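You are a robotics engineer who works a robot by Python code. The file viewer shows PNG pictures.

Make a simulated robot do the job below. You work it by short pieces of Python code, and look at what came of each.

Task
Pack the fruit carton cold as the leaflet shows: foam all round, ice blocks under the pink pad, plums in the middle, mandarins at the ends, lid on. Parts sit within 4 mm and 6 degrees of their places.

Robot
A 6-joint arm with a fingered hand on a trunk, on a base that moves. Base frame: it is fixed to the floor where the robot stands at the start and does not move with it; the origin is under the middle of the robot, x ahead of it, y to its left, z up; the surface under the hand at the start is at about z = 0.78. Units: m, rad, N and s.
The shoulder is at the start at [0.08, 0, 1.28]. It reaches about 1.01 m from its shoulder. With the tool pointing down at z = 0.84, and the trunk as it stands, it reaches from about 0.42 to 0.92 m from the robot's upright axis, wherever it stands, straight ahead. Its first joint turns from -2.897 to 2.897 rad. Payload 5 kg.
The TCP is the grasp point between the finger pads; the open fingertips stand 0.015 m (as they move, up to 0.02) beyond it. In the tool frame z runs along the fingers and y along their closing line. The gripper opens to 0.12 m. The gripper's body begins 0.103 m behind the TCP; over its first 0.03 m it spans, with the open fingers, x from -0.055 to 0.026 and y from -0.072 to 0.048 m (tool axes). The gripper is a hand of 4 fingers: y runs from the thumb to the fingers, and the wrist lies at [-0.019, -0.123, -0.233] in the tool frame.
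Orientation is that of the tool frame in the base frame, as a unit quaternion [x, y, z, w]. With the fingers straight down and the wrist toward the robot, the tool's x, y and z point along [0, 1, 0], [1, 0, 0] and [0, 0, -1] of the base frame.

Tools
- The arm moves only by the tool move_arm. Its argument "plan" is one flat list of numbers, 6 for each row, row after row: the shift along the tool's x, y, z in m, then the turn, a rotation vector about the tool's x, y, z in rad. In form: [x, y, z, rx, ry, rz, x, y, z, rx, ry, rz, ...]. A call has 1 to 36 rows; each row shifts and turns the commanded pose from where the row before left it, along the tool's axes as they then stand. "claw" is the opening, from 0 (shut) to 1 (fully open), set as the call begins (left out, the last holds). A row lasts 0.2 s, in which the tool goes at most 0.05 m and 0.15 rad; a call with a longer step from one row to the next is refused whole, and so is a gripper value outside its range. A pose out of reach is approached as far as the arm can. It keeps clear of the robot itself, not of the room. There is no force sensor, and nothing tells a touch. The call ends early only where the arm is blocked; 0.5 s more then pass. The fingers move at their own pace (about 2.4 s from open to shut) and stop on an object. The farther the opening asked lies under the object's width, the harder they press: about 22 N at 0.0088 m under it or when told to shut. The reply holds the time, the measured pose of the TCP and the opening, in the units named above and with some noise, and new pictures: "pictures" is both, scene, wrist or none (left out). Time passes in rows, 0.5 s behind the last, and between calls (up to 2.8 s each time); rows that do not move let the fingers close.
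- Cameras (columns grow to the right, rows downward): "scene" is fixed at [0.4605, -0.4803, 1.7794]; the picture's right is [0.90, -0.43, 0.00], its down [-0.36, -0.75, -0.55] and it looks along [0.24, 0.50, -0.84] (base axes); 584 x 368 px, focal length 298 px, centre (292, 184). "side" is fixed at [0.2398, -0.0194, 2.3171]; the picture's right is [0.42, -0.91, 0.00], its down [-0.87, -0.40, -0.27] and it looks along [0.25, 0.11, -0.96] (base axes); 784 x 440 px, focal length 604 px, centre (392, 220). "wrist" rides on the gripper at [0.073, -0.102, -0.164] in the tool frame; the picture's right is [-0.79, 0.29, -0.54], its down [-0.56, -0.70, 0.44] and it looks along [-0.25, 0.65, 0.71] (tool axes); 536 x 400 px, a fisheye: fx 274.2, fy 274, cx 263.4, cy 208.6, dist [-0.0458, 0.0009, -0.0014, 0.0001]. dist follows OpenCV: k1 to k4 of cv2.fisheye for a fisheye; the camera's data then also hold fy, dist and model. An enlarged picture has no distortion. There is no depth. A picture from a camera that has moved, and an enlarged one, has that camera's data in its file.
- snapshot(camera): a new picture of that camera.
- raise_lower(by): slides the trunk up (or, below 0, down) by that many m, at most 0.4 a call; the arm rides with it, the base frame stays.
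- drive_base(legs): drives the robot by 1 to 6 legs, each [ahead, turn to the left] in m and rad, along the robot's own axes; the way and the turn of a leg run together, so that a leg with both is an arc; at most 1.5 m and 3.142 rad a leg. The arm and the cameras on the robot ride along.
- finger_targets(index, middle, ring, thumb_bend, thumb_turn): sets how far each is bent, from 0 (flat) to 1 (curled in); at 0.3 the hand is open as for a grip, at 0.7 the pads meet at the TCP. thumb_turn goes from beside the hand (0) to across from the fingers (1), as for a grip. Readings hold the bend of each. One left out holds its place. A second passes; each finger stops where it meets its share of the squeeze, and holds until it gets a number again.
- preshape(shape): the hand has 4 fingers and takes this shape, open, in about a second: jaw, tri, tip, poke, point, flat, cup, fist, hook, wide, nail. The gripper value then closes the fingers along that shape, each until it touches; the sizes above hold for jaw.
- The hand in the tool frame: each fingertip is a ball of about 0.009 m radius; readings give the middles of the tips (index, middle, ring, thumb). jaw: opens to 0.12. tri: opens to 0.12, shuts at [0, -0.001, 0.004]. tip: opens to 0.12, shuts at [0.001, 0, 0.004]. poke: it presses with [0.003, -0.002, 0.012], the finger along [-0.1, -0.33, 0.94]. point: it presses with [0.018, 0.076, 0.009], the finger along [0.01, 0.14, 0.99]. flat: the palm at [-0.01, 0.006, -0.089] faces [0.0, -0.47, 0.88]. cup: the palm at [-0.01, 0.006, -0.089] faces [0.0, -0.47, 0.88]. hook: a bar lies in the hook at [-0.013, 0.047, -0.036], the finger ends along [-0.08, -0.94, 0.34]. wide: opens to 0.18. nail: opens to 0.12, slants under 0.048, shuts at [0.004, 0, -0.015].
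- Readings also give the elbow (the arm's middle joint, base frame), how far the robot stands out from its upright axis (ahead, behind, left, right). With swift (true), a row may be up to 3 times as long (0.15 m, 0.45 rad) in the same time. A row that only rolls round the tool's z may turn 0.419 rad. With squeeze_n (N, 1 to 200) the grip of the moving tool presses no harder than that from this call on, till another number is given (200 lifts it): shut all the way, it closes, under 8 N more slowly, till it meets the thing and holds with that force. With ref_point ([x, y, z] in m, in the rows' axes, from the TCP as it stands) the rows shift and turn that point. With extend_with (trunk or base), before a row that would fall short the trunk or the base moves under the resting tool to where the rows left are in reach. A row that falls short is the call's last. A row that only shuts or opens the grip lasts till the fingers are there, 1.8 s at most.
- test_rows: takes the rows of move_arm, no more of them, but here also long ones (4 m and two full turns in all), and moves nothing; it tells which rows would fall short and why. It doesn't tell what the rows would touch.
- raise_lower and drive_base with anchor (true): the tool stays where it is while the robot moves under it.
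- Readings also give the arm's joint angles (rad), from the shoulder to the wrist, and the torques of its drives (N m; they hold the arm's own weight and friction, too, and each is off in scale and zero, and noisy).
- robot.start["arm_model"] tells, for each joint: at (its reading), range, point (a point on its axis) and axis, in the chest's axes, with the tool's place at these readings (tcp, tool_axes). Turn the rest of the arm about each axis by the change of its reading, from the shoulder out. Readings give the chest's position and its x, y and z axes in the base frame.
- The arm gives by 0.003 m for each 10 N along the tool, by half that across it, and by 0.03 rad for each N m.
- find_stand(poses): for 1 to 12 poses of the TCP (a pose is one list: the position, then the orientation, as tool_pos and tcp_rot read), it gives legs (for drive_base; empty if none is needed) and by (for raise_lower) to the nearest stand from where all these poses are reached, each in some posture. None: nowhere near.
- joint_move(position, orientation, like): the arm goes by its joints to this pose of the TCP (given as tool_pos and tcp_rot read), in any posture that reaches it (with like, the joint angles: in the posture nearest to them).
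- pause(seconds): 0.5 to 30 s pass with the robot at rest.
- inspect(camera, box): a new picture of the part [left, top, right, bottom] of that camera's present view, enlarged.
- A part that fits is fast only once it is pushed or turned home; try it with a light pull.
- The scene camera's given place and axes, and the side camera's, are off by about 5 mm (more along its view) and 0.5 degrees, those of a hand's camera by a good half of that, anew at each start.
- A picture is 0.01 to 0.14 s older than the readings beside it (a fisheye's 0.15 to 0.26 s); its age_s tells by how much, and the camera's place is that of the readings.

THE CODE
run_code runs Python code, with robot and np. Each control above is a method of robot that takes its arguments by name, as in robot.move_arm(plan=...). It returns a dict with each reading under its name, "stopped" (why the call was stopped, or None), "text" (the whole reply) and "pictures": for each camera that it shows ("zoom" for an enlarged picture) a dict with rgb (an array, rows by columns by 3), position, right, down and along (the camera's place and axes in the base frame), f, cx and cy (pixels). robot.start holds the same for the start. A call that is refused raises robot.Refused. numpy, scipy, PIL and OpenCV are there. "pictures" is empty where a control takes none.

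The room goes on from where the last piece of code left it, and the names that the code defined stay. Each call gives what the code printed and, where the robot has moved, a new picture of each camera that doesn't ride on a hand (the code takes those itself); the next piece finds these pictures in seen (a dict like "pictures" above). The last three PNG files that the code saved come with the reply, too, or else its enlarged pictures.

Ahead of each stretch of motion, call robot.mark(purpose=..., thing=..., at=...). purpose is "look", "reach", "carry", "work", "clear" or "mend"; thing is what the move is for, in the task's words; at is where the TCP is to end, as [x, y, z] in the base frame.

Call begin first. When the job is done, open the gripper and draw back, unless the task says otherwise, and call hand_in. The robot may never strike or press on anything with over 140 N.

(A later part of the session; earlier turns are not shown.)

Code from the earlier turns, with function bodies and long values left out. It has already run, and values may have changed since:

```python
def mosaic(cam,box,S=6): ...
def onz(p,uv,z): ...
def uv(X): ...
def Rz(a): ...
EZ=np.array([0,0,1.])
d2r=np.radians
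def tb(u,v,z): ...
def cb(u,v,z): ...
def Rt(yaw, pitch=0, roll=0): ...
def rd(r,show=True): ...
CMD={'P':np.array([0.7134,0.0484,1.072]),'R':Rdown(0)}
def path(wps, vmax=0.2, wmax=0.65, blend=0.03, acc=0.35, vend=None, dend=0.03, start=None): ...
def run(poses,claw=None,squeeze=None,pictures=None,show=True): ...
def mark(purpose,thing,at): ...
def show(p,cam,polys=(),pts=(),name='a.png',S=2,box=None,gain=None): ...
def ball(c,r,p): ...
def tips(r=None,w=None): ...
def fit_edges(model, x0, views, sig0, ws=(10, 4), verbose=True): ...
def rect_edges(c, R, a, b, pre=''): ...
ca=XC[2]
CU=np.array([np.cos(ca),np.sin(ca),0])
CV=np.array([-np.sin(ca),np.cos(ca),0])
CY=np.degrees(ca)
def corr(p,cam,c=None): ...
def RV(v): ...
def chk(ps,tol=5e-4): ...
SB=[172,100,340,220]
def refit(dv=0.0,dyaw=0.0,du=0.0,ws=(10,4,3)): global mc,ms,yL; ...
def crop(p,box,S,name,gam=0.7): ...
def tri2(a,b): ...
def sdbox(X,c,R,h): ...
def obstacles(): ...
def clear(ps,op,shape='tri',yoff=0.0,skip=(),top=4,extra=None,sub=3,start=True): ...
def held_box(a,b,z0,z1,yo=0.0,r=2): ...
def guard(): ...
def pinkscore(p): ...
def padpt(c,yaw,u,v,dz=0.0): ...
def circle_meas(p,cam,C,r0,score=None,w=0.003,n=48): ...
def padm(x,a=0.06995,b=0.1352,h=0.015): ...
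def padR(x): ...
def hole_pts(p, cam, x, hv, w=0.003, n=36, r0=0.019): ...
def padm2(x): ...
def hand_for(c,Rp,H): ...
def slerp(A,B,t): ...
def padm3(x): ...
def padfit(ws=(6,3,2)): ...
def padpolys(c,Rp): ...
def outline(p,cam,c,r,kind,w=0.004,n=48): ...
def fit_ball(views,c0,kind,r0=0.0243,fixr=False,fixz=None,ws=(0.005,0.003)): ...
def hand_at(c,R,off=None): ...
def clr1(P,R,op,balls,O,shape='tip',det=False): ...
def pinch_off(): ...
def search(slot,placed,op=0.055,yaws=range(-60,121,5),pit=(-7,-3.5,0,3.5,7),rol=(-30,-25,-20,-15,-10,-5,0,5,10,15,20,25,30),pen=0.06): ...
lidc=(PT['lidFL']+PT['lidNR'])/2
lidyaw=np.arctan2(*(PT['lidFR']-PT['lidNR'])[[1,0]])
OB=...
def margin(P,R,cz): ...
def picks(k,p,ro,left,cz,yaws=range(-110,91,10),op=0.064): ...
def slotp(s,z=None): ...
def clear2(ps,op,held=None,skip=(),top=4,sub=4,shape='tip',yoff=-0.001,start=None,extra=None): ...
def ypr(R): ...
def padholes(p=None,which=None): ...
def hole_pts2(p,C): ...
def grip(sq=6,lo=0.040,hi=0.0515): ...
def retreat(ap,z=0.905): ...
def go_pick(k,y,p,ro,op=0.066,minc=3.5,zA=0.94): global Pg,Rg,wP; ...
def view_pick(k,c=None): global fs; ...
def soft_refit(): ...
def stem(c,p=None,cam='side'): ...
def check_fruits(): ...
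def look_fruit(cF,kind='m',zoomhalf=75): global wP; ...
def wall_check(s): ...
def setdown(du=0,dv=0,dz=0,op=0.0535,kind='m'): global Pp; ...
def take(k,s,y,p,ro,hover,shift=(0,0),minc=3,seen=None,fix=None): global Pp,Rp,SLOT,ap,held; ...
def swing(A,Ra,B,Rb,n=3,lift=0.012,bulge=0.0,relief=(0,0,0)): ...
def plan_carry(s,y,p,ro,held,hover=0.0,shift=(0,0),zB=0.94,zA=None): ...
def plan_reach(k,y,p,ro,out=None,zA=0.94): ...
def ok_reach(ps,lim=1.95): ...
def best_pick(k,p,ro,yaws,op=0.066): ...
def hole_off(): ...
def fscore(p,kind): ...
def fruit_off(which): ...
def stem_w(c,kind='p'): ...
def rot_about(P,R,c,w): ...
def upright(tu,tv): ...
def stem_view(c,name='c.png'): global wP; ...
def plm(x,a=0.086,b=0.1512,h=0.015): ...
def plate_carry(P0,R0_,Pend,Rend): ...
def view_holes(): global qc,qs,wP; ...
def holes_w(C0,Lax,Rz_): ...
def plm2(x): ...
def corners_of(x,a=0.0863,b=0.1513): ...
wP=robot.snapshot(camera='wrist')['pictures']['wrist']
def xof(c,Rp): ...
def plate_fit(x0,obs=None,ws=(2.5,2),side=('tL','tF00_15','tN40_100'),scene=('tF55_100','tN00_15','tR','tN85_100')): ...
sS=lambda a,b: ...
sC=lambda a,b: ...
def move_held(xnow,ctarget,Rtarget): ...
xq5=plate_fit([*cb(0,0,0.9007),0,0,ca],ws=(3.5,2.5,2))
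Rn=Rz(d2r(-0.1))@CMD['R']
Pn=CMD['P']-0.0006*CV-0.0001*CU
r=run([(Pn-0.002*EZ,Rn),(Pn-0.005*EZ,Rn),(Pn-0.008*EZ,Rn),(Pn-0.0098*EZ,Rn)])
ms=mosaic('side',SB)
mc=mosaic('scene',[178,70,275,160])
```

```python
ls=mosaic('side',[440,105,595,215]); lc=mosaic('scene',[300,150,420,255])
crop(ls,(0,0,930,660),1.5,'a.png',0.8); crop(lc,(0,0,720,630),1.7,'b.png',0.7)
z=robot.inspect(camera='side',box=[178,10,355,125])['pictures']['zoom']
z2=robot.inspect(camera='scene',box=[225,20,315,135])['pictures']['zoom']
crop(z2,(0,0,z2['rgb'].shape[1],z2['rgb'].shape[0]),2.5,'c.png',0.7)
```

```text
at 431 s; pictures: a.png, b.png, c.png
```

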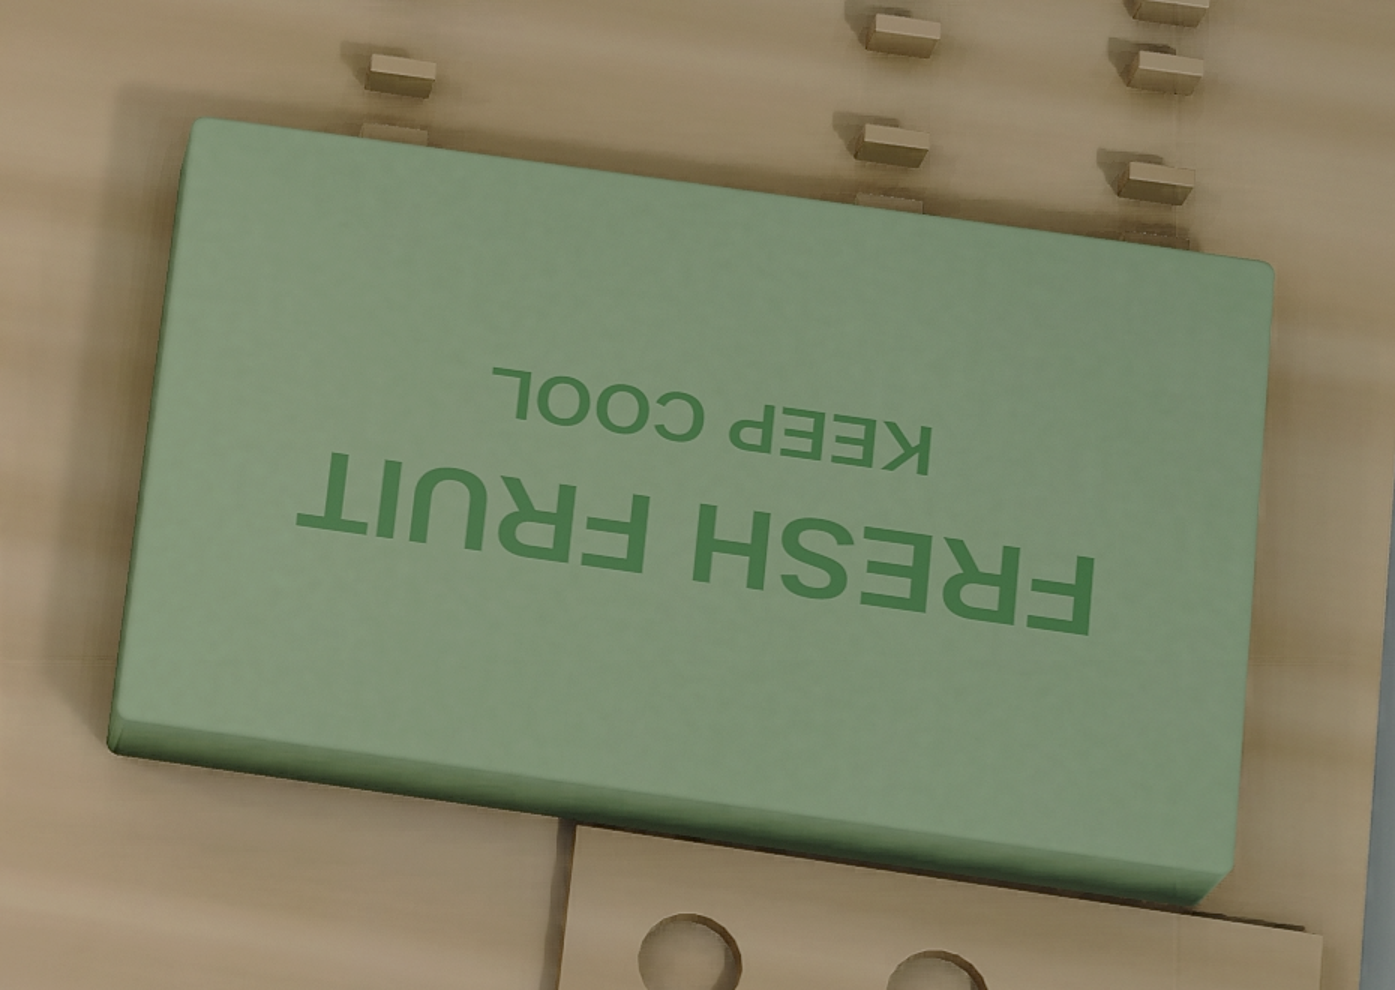

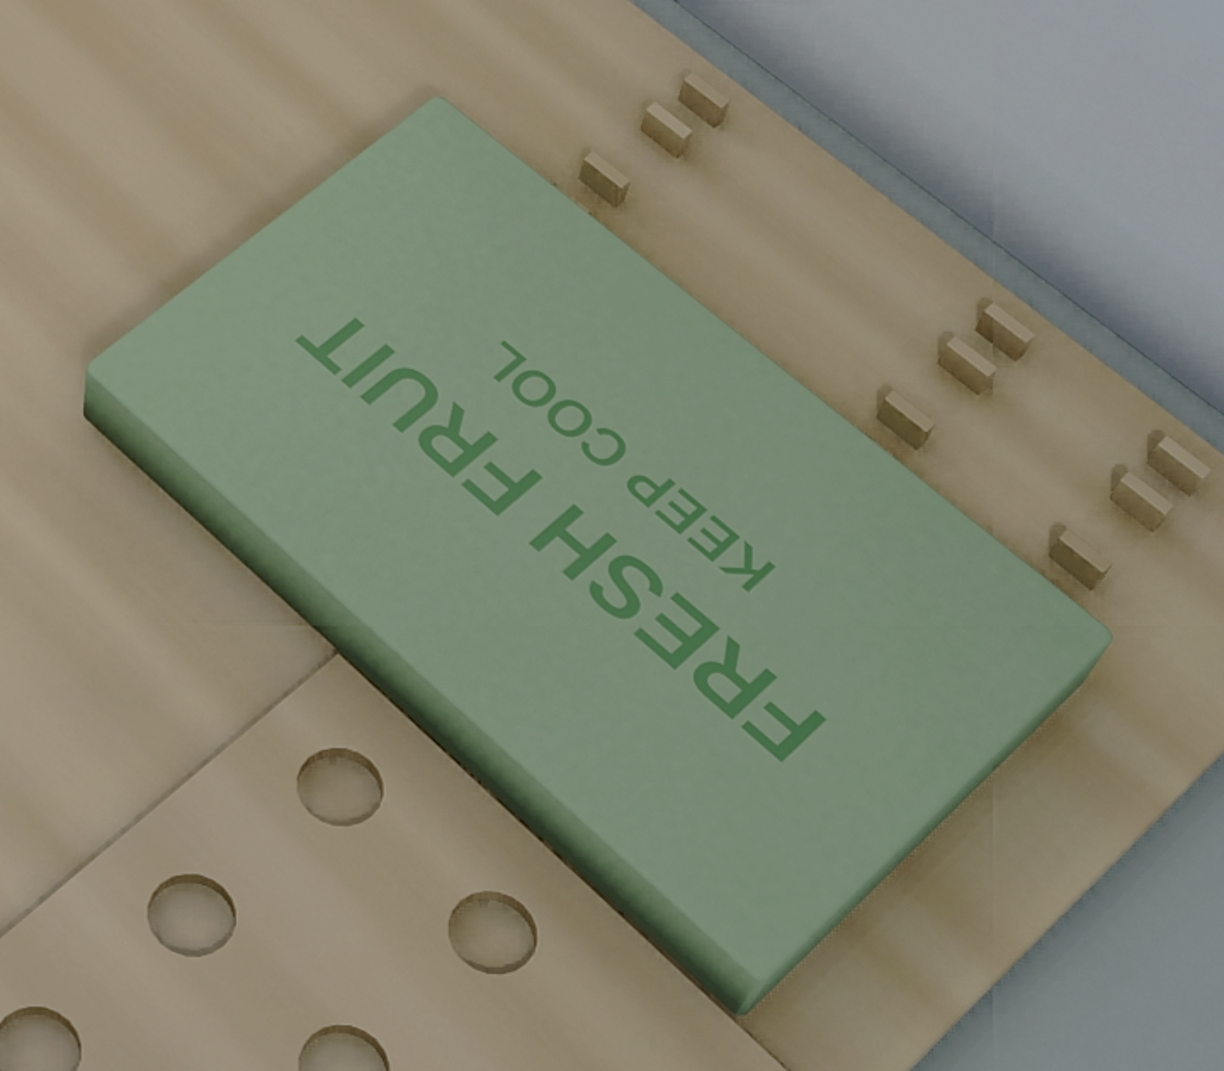

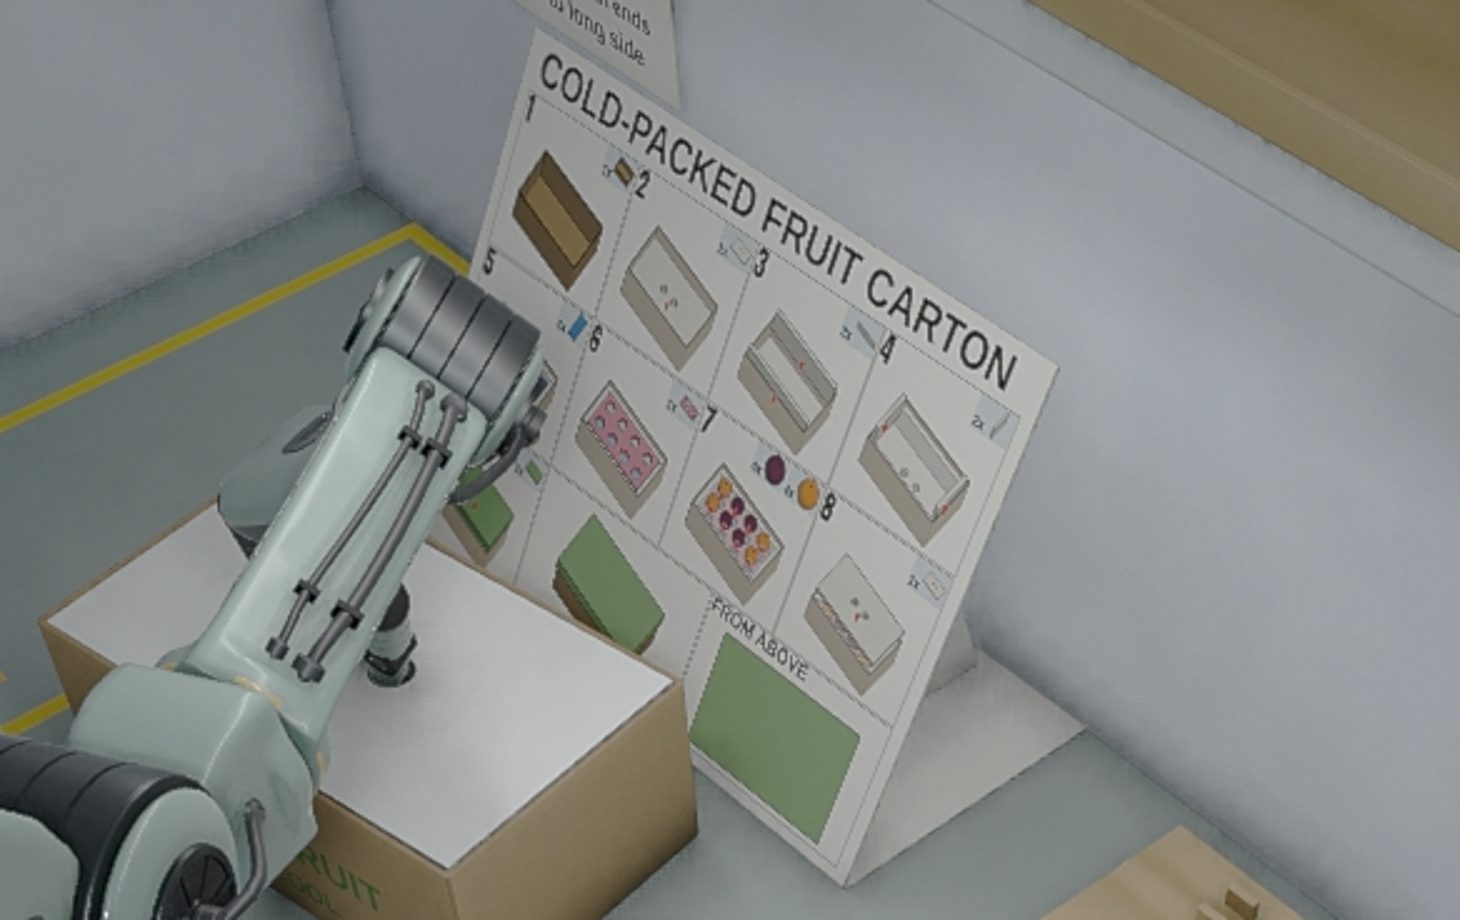

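```python
def lidm(x):
    # x: cx,cy,ztop,yaw,a,b,zbottom ; the silhouettes: rounded top edges, near bottom edges
    R=Rz(x[3]); E=rect_edges(np.array([x[0],x[1],x[2]-0.0007]),R,x[4]-0.0003,x[5]-0.0003,'t'); E.update(rect_edges(np.array([x[0],x[1],x[6]+0.0007]),R,x[4]-0.0003,x[5]-0.0003,'b'))
    A,B=E['bN']; E['bNl']=(A+(B-A)*0.62,B); return E
xl0=[lidc[0],lidc[1],0.8215,lidyaw,0.097,0.1615,0.7876]
xl,sd=fit_edges(lidm,xl0,[(ls,'side',{'tF':0,'tR':0,'bL':0,'bNl':0},0.7),(lc,'scene',{'tF':0,'tL':0,'bNl':0,'bR':0},0.7)],[.003,.003,.002,.03,.004,.004,.0005],ws=(6,3,2))
print(xl,np.degrees(xl[3]),sd,uv(xl[:3]))
E=lidm(xl); pl=[np.array([E[p+k][0] for k in 'FRNLF']) for p in 'tb']
show(ls,'side',pl,name='a.png',S=1.5,box=(0,0,930,660)); show(lc,'scene',pl,name='b.png',S=1.7,box=(0,0,720,630))
pS,pC=corr(ls,'side'),corr(lc,'scene')
cL=np.array([xl[0],xl[1],xl[2]]); RL=Rz(xl[3])
inL=lambda X:np.round(1000*(np.array(X)-cL)@RL,1)
for a,b in (((372,55),(592,152)),((436,62),(628,181)),((861,125),(889,388)),((929,133),(931,420))):
    X=tri2(np.array(a)/1.5,np.array(b)/1.7); print(inL(X))
for a in ((362,123),(428,130),(856,194),(923,203),(1124,232),(1190,241)): print('hidden holder top far edge',inL(onz(pS,np.array(a)/1.5,0.803)))
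for a in ((577,824),(1322,937)): print('board corner',inL(onz(pS,np.array(a)/1.5,0.796)))
# the lettering is printed on the top face: its height
print([tri2(np.array(a)/1.5,np.array(b)/1.7)[2] for a,b in (((296,527),(296,341)),((1089,635),(782,761)),((492,368),(504,341)))])
```

```text
si:tF(n39 0.1/0.1) si:tR(n40 -0.7/0.2) si:bL(n38 -0.5/0.2) si:bNl(n40 0.2/0.1) sc:tF(n40 -0.2/0.2) sc:tL(n40 0.9/0.1) sc:bNl(n40 -0.3/0.0) sc:bR(n40 1.0/0.1)
[ 0.9174 -0.0726  0.8232  0.2906  0.0962  0.1613  0.7874] 16.649795204525542 [0.0002 0.0001 0.0005 0.001  0.0002 0.0001 0.0005] [ 0.8621 -0.3219  0.8232]
[134.1 110.  -21.6]
[134.   90.7 -21. ]
[132.4 -39.  -20.3]
[131.3 -59.  -17.9]
hidden holder top far edge [110.5 110.7 -20.2]
hidden holder top far edge [111.2  90.7 -20.2]
hidden holder top far edge [109.3 -39.3 -20.2]
hidden holder top far edge [109.3 -59.6 -20.2]
hidden holder top far edge [ 108.8 -120.2  -20.2]
hidden holder top far edge [ 108.8 -140.   -20.2]
board corner [-99.9  23.3 -27.2]
board corner [-102.3 -194.8  -27.2]
[np.float64(0.8224006975936788), np.float64(0.8235303865845311), np.float64(0.8218419559308525)]
at 431 s; pictures: a.png, b.png
```

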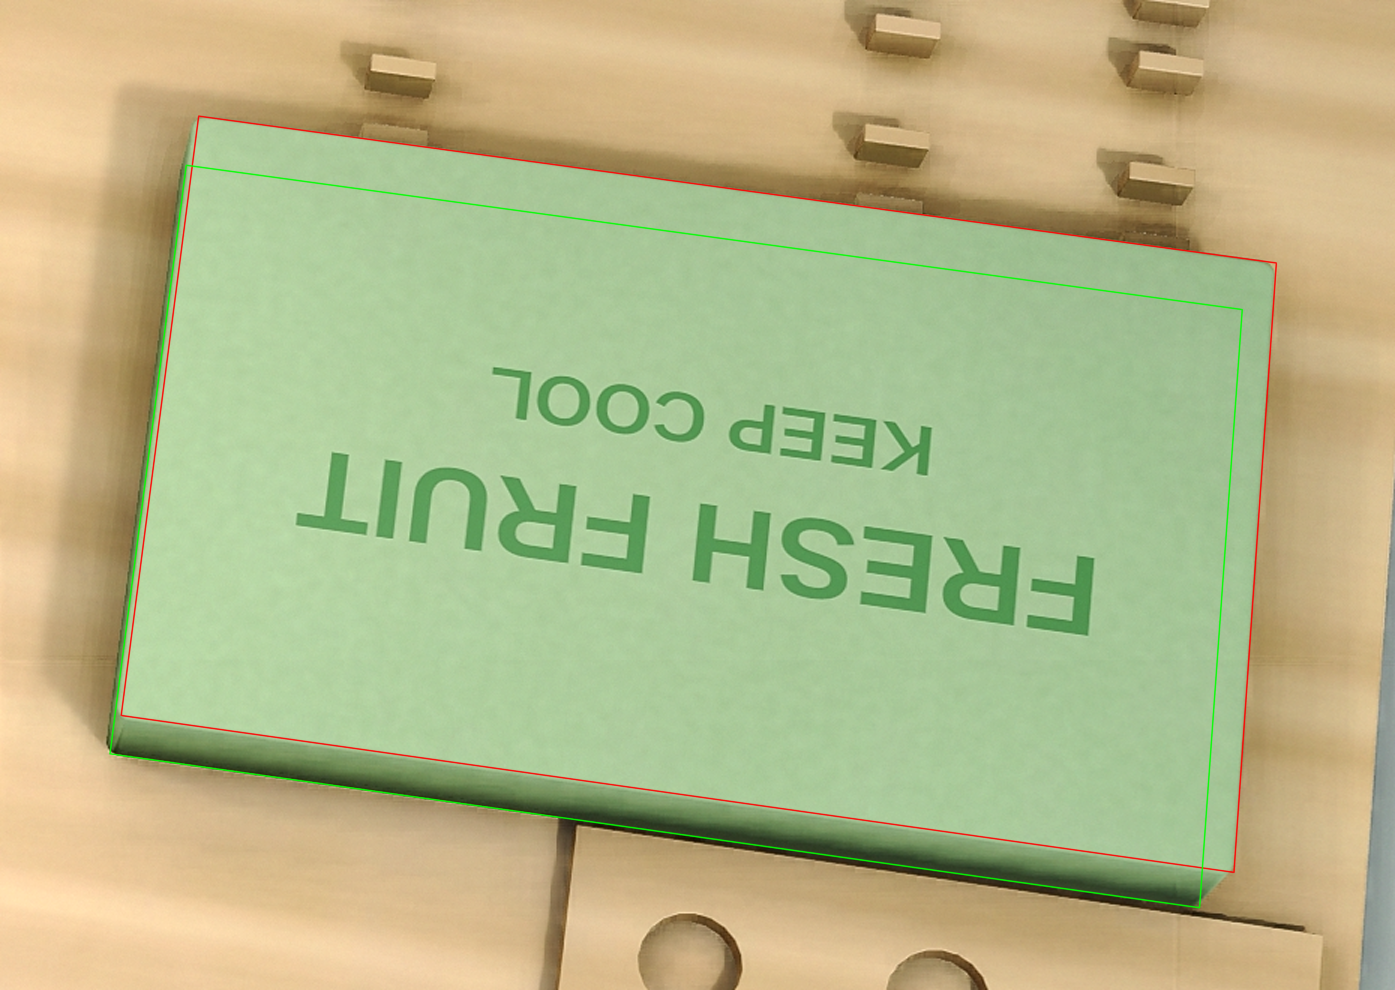

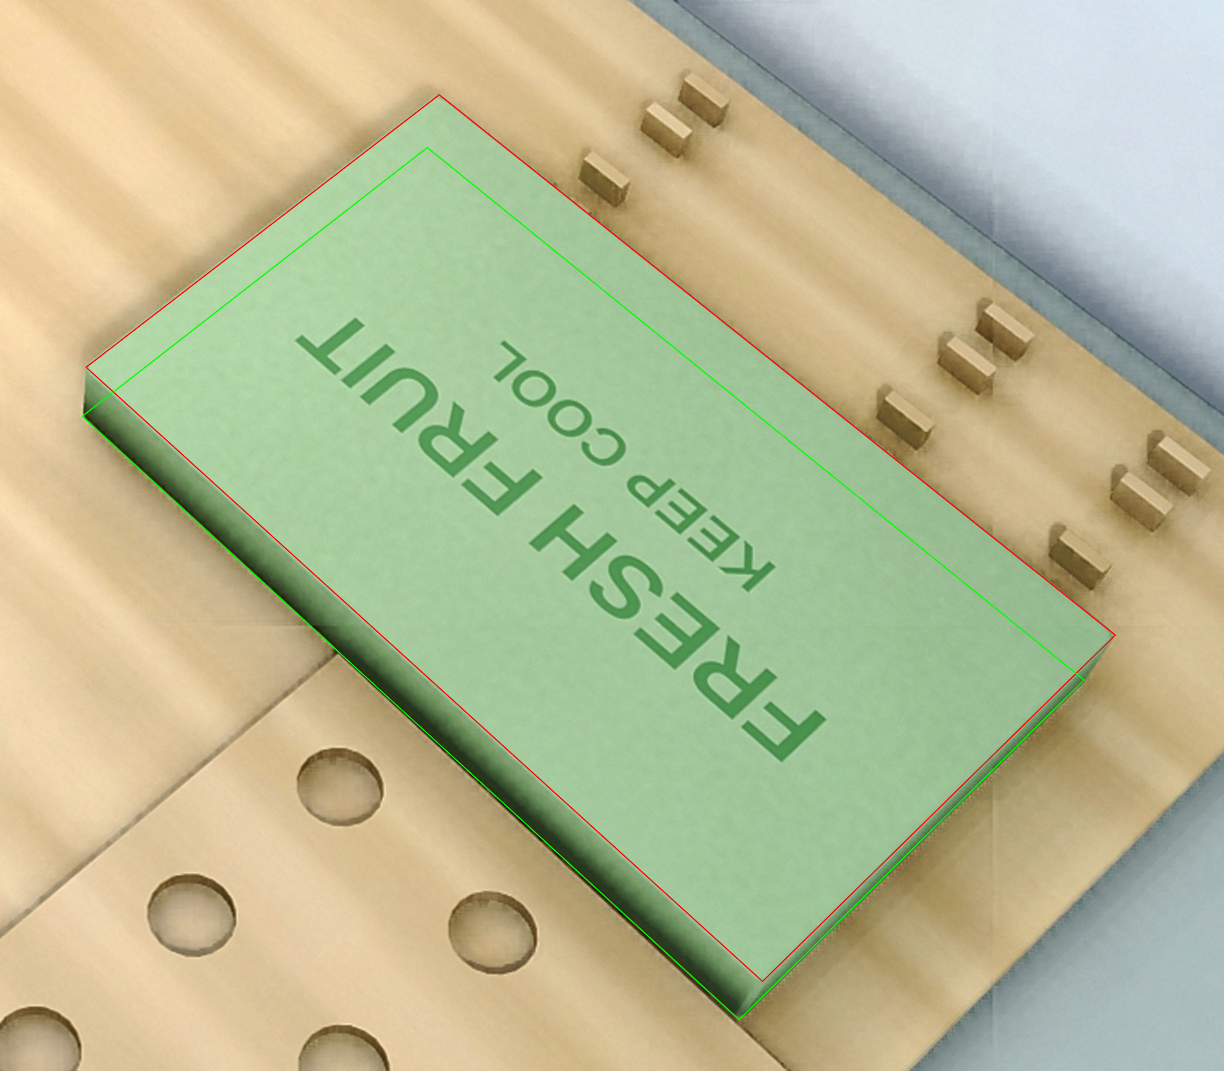

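```python
cL=np.array([xl[0],xl[1],0.8225]); yLd=np.degrees(xl[3]); LA,LB=0.0963,0.1613
OB['lid']=(cL-0.0175*EZ,RL,np.array([LA,LB,0.0175]))
for cz in (1.422,1.38,1.34,1.30):
    print(cz,'pick',margin(cL-0.028*EZ,Rt(yLd),cz),margin(cL+0.08*EZ,Rt(yLd),cz),'mid',[margin(tb(0.77,v,0.92),Rt(22),cz) for v in (-0.1,0.1)],'place',margin(cb(0,0,0.92),Rt(CY),cz),margin(cb(0,0,0.862),Rt(CY),cz))
P0,R0c=CMD['P'].copy(),CMD['R'].copy()
mark('clear','foam plate',P0+0.035*EZ)
r=run([(P0,R0c),(P0+0.001*EZ,R0c),(P0+0.005*EZ,R0c),(P0+0.012*EZ,R0c),(P0+0.022*EZ,R0c),(P0+0.033*EZ,R0c)],claw=0.031/0.12)
ms=mosaic('side',SB); mc=mosaic('scene',[178,70,275,160])
crop(ms,(30,60,880,600),1.6,'a.png',0.8); crop(mc,(0,40,584,480),2,'b.png',0.7)
```

```text
1.422 pick (-0.95, 1.02, -0.57) (-1.26, 1.34, -0.46) mid [(-1.42, 1.9, -0.16), (-1.41, 1.8, 0.24)] place (-1.31, 1.28, 0.62) (-1.16, 1.13, 0.68)
1.38 pick (-1.08, 1.16, -0.52) (-1.36, 1.42, -0.43) mid [(-1.54, 1.97, -0.15), (-1.52, 1.87, 0.23)] place (-1.41, 1.36, 0.58) (-1.27, 1.24, 0.63)
1.34 pick (-1.19, 1.28, -0.49) (-1.46, 1.49, -0.41) mid [(-1.66, 2.03, -0.14), (-1.63, 1.93, 0.21)] place (-1.5, 1.42, 0.54) (-1.37, 1.33, 0.59)
1.3 pick (-1.29, 1.37, -0.45) (-1.55, 1.55, -0.38) mid [(-1.77, 2.08, -0.13), (-1.74, 1.98, 0.19)] place (-1.59, 1.47, 0.51) (-1.46, 1.4, 0.56)
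t=433.0 stopped None pos [0.6203 0.5608 0.9257] yaw 117.30 z [ 0.1056  0.0728 -0.9917] w 0.0303
   off cmd mm [-1.6  0.8 -1.9] deg [ 0.2  -0.32  0.19]
at 433 s; pictures: scene, side, a.png, b.png
```

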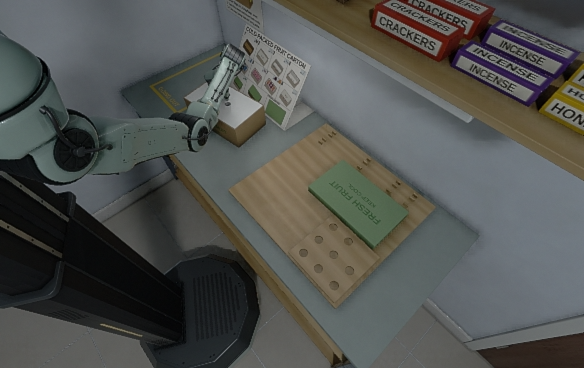

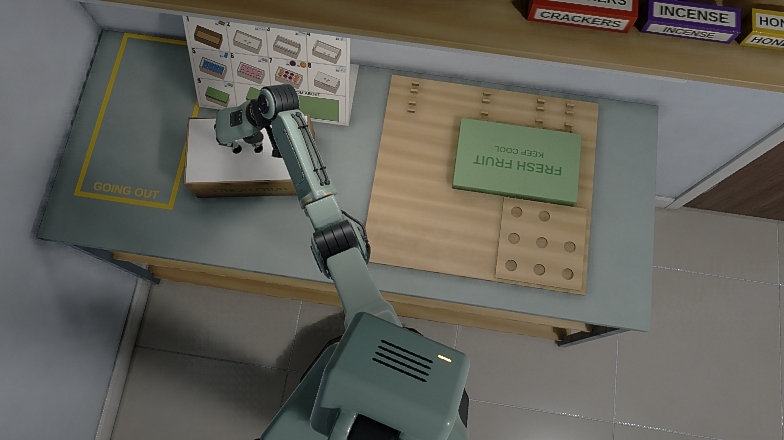

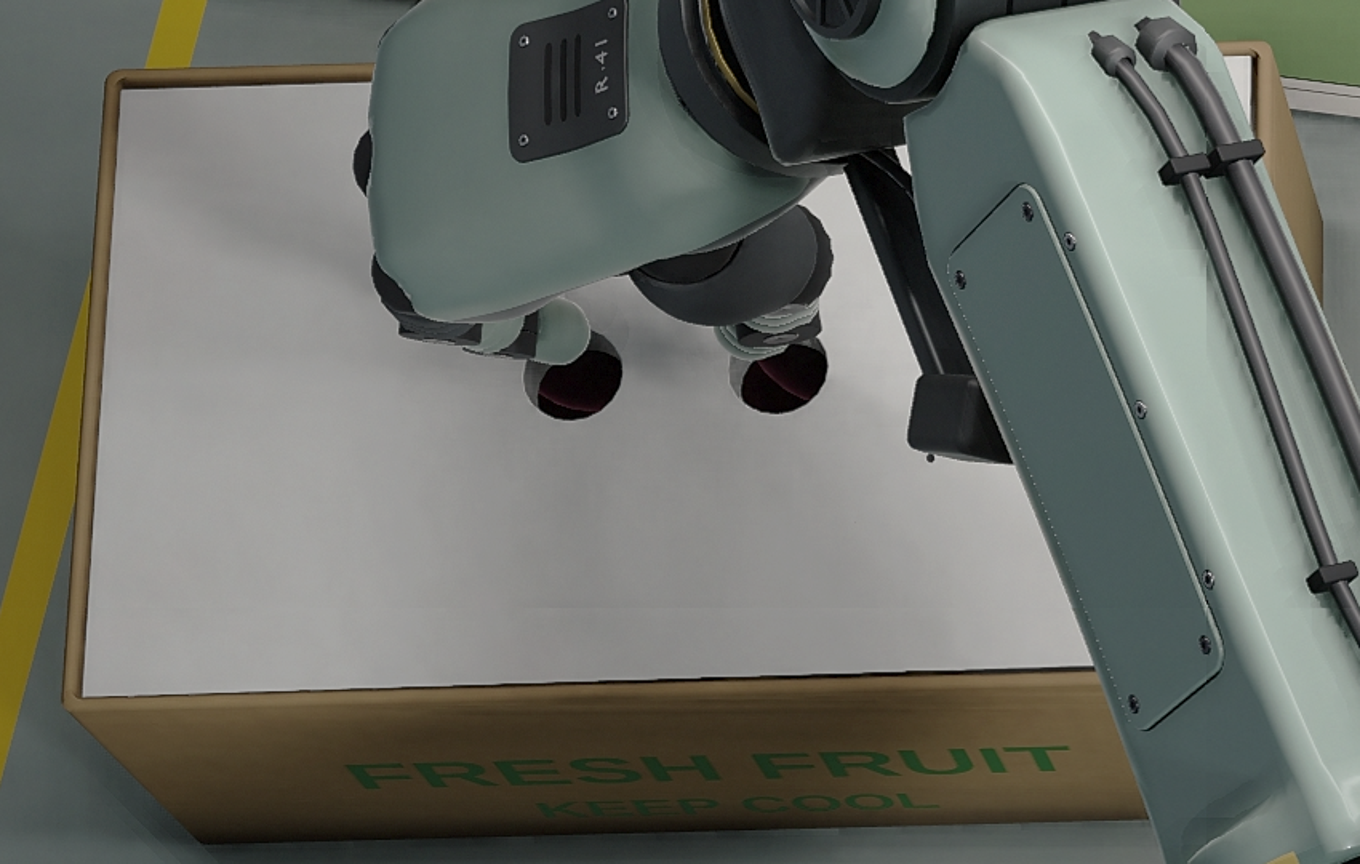

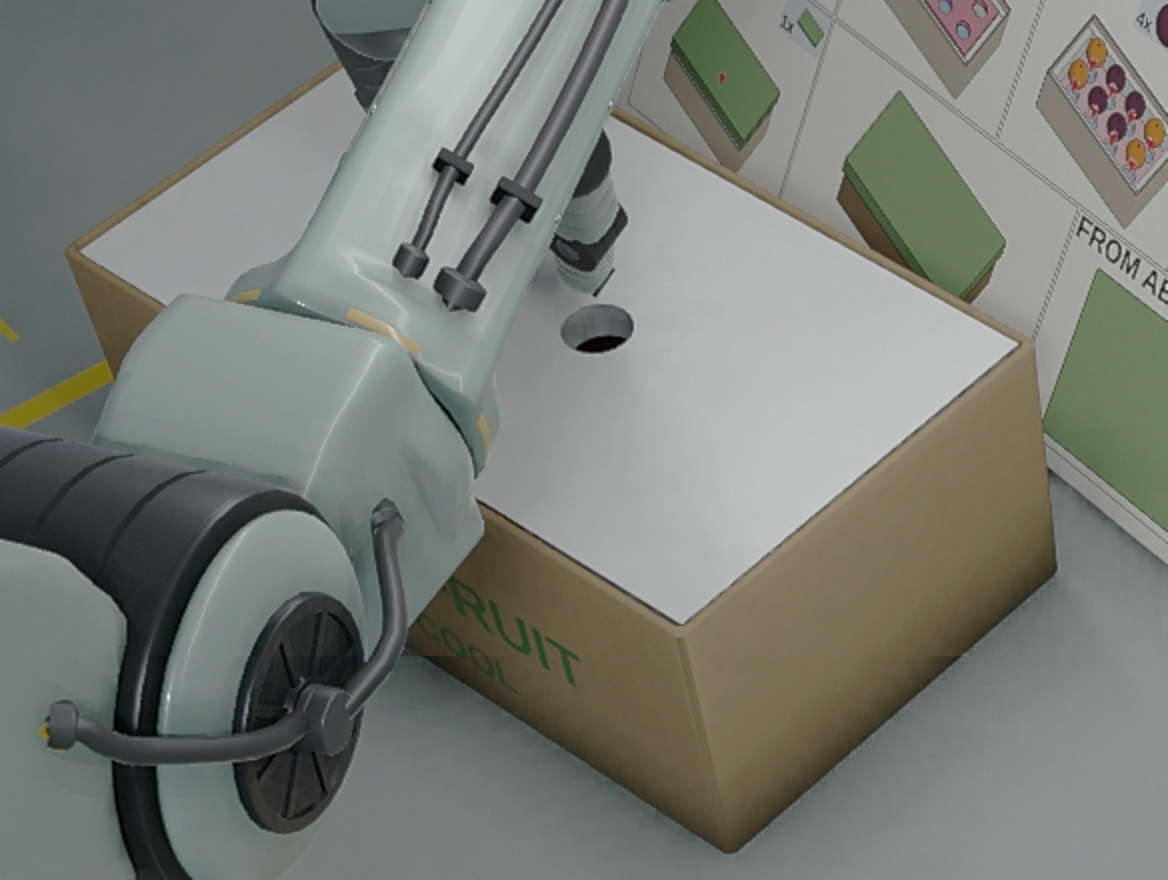

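```python
RLd=Rt(yLd); Ph=cL+0.007*RLd[:,0]+0.045*EZ
A=CMD['P']+np.array([0.003,-0.01,0.02]); B=Ph+0.035*EZ
ps=path([(A,CMD['R'])]+swing(A,CMD['R'],B,RLd,bulge=0.0,lift=0.012)+[(B,RLd),(Ph,RLd)],vmax=0.235,wmax=0.7,blend=0.02,acc=0.35)
chk(ps); assert clear2(ps,[0.04,0.05,0.06,0.07,0.08,0.09,0.1]+[0.12]*(len(ps)-7),top=4)>10
mark('reach','lid',cL-0.028*EZ)
r=run(ps,claw=1.0,squeeze=14); print(r['bend'],r['fingertips'])
r=rd(robot.preshape(shape='wide')); print(r['gripper_width'],r['bend'],r['fingertips'])
def view_lid():
    global wP,ls,lc
    wP=robot.snapshot(camera='wrist')['pictures']['wrist']; ls=mosaic('side',[440,90,595,215]); lc=mosaic('scene',[295,135,420,255])
    T=tips()
    show(ls,'side',[ball(t,0.009,corr(ls,'side')) for t in T],name='a.png',S=1.4,box=(0,0,930,750))
    show(lc,'scene',[ball(t,0.009,corr(lc,'scene')) for t in T],name='b.png',S=1.6,box=(0,0,750,720))
    show(wP,'wrist',[ball(t,0.009,corr(wP,'wrist')) for t in T],name='c.png',S=2)
    print('tips in lid frame',[list(map(float,inL(t))) for t in T])
view_lid()
refit()
```

```text
rows 19 err 0.0000 j6 1.54 elbow bend 1.05 elbow z 1.05
clearance mm: [('inail', 'lid', 29.4, 18)]
t=437.2 stopped None pos [ 0.9149 -0.0665  0.8695] yaw 16.67 z [-0.0004  0.0028 -1.    ] w 0.1146
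   off cmd mm [-0.5 -0.6  2. ] deg [0.16 0.02 0.02]
[0.3, 0.93, 0.95, 0.34, 0.97] [[0.0003, 0.0689, 0.003], [-0.0117, -0.0043, -0.0561], [-0.033, -0.0088, -0.066], [0.0007, -0.0701, 0.0022]]
t=438.1 stopped None pos [ 0.9151 -0.066   0.8699] yaw 16.67 z [ 0.0012  0.0016 -1.    ] w 0.1779
0.1779 [0.16, 0.19, 0.18, 0.0, 1.0] [[0.0076, 0.0962, -0.0177], [-0.0156, 0.0917, -0.0149], [-0.0374, 0.0922, -0.0168], [0.0004, -0.1002, -0.0188]]
tips in lid frame [[95.9, 14.6, 65.3], [91.4, -8.6, 62.4], [91.9, -30.4, 64.3], [-100.5, 7.3, 66.0]]
si:oF(n37 -0.2/0.5) si:oL(n40 1.1/0.3) si:bN(n40 0.8/0.4) si:vNL(n39 0.6/0.7) si:vFR(n39 -0.0/0.1) si:bR(n40 0.9/0.3) si:iN(n38 -2.4/0.5) sc:bN(n40 0.5/0.2) sc:vNL(n40 -0.4/0.0)
carton moved mm [0.13 0.09] deg 0.07
at 438 s; pictures: scene, side, a.png, b.png, c.png
```

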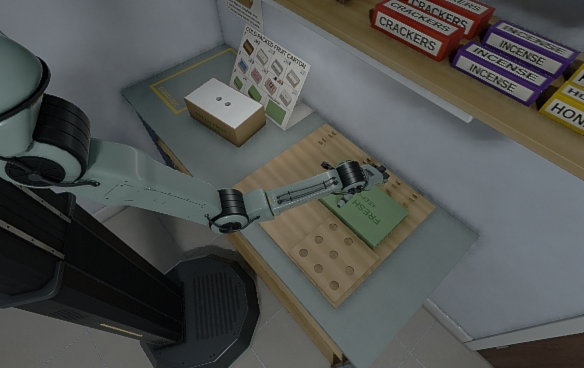

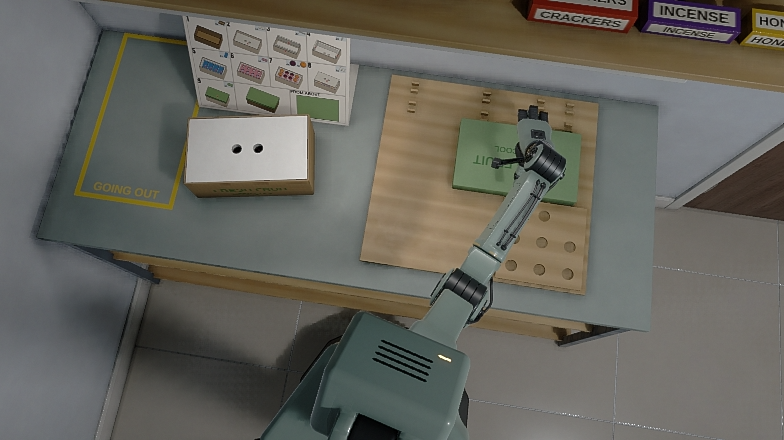

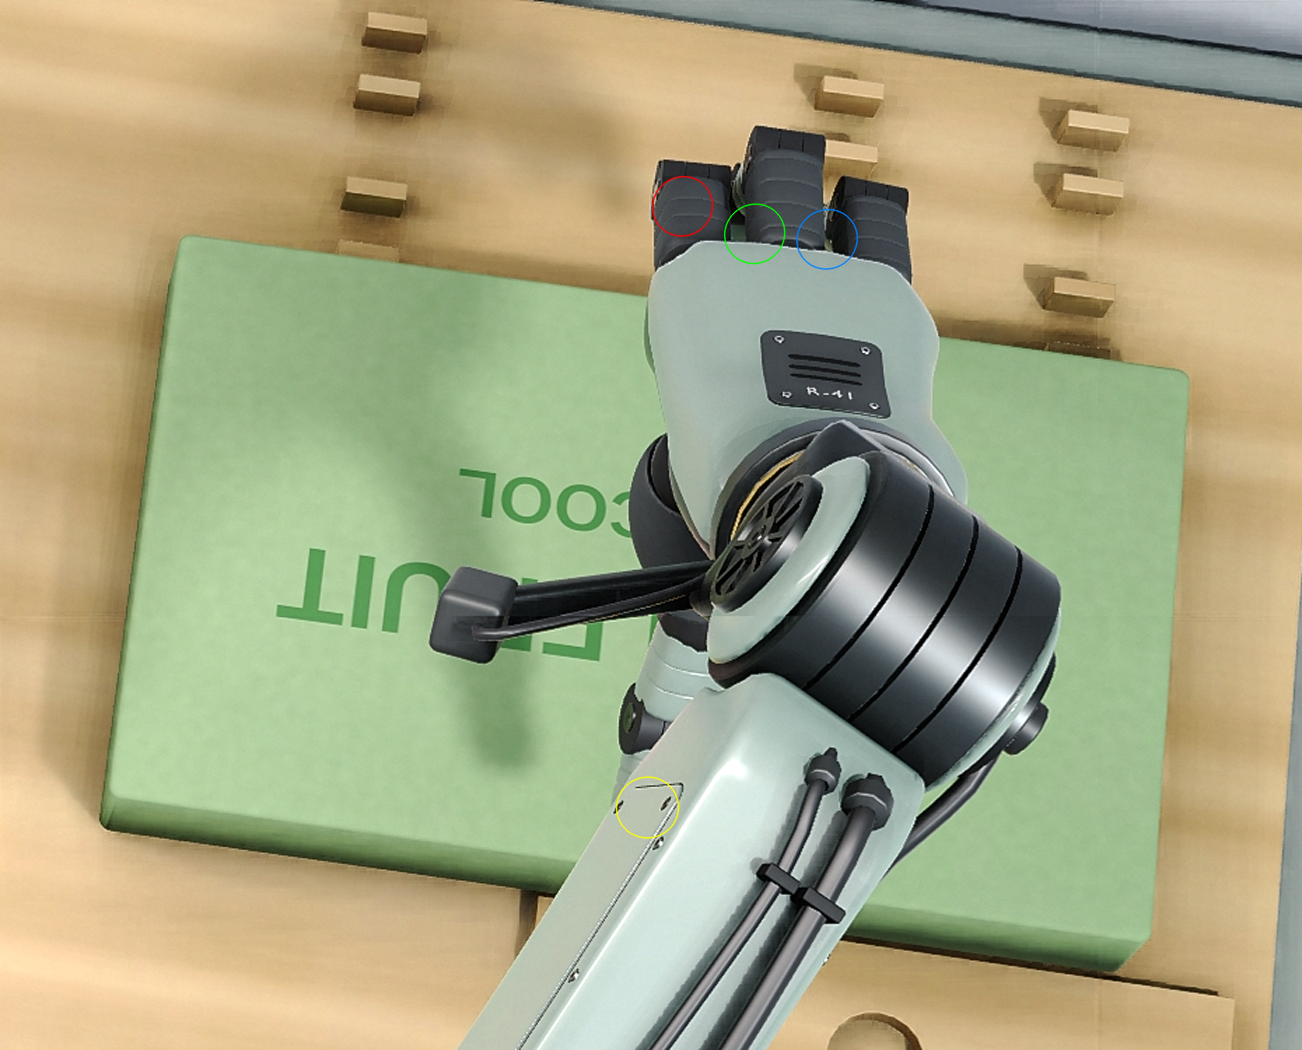

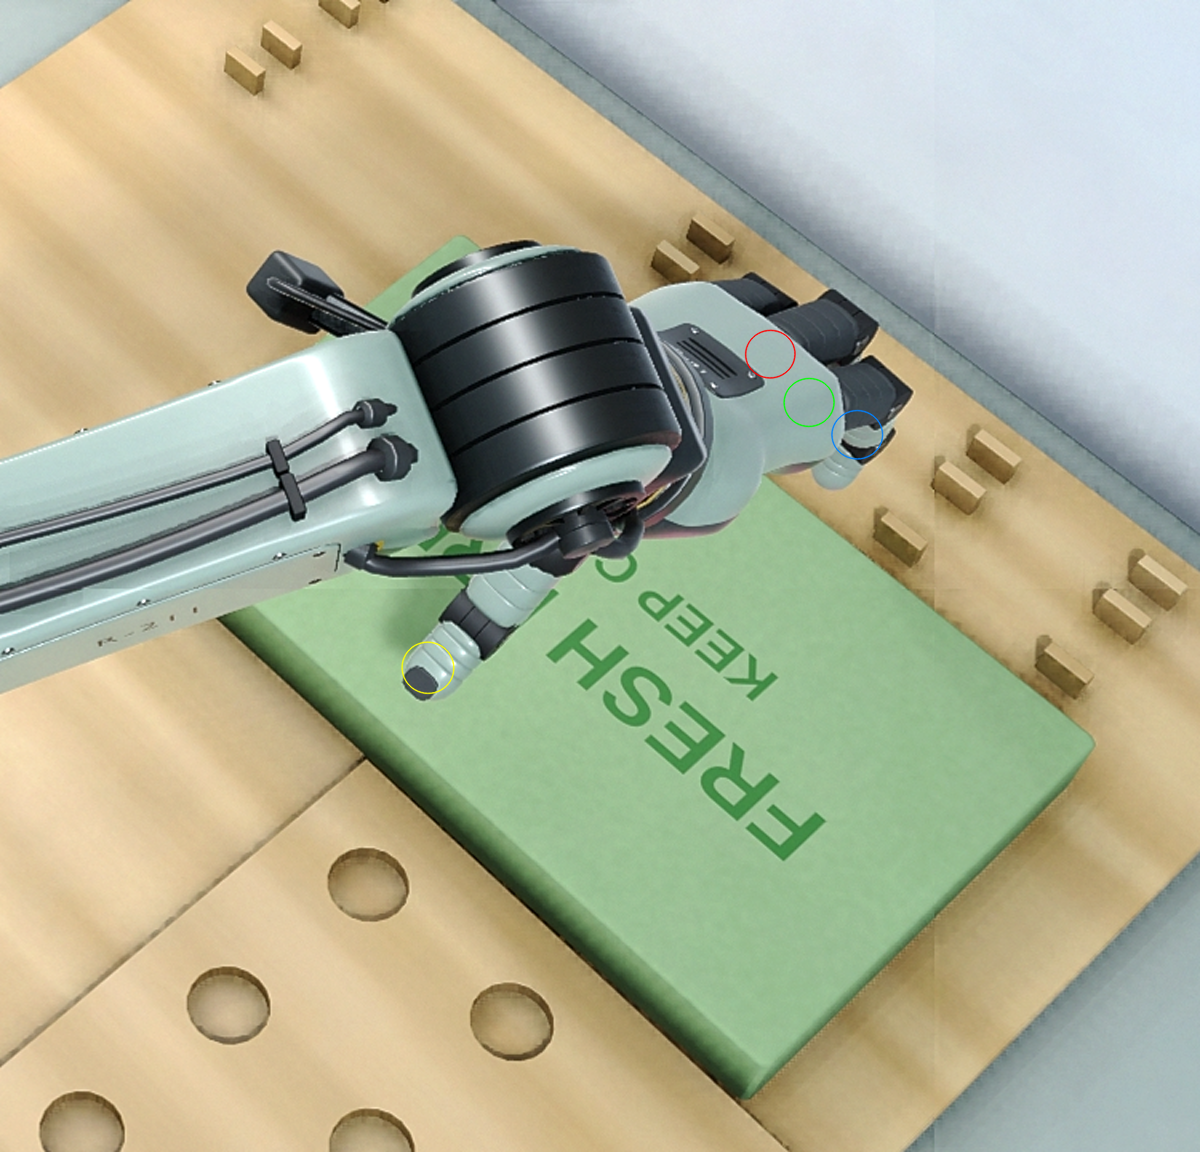

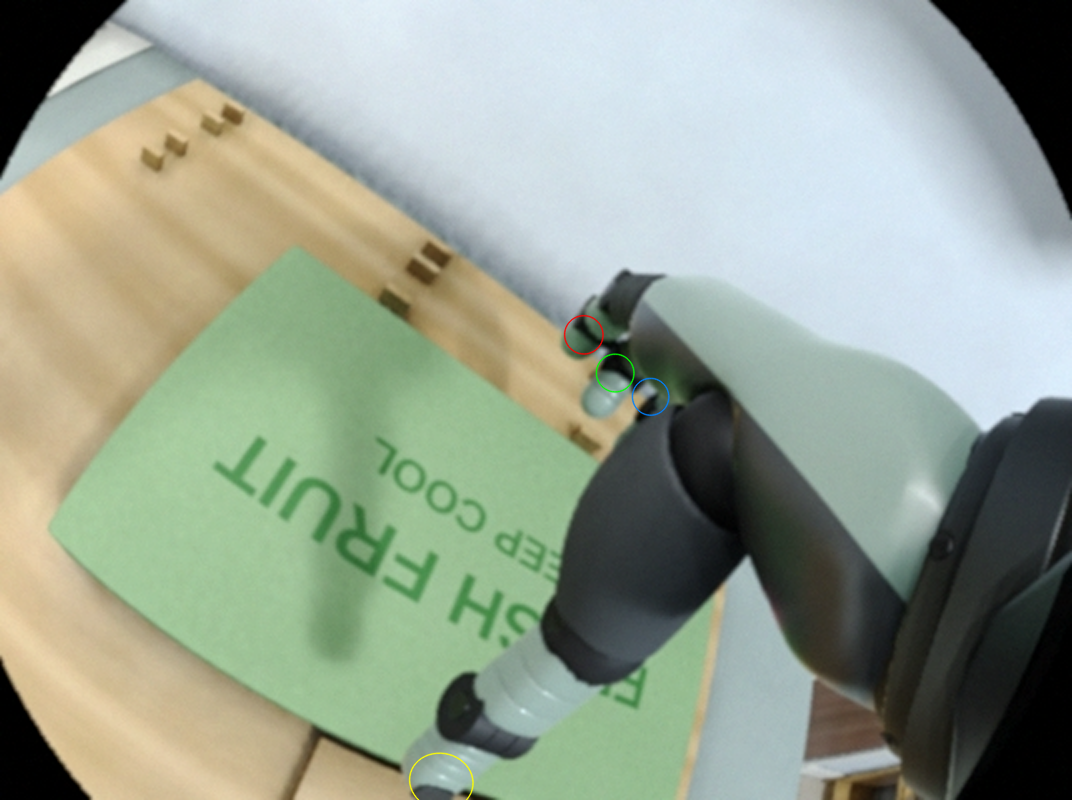

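```python
r=rd(robot.pause(seconds=0.5)); print(r['gripper_width'],r['bend'],r['fingertips'])
wP=robot.snapshot(camera='wrist')['pictures']['wrist']; T=tips()
z1=robot.inspect(camera='wrist',box=[265,120,355,220])['pictures']['zoom']; show(z1,'wrist',[ball(t,0.009,corr(z1,'wrist')) for t in T[:3]],name='a.png',S=2,gain=1.8)
z2=robot.inspect(camera='wrist',box=[170,260,330,400])['pictures']['zoom']; show(z2,'wrist',[ball(T[3],0.009,corr(z2,'wrist'))],name='c.png',S=2,gain=1.3)
lc=mosaic('scene',[295,135,420,255]); show(lc,'scene',[ball(t,0.009,corr(lc,'scene')) for t in T],name='b.png',S=3,box=(230,140,600,460))
```

```text
t=438.6 stopped None pos [ 0.9149 -0.0661  0.8698] yaw 16.67 z [ 0.0012  0.0016 -1.    ] w 0.1798
0.1798 [0.14, 0.16, 0.12, 0.0, 1.0] [[0.0079, 0.0985, -0.0187], [-0.0133, 0.0987, -0.0186], [-0.036, 0.099, -0.0231], [-0.0004, -0.101, -0.0187]]
at 439 s; pictures: scene, side, a.png, c.png, b.png
```

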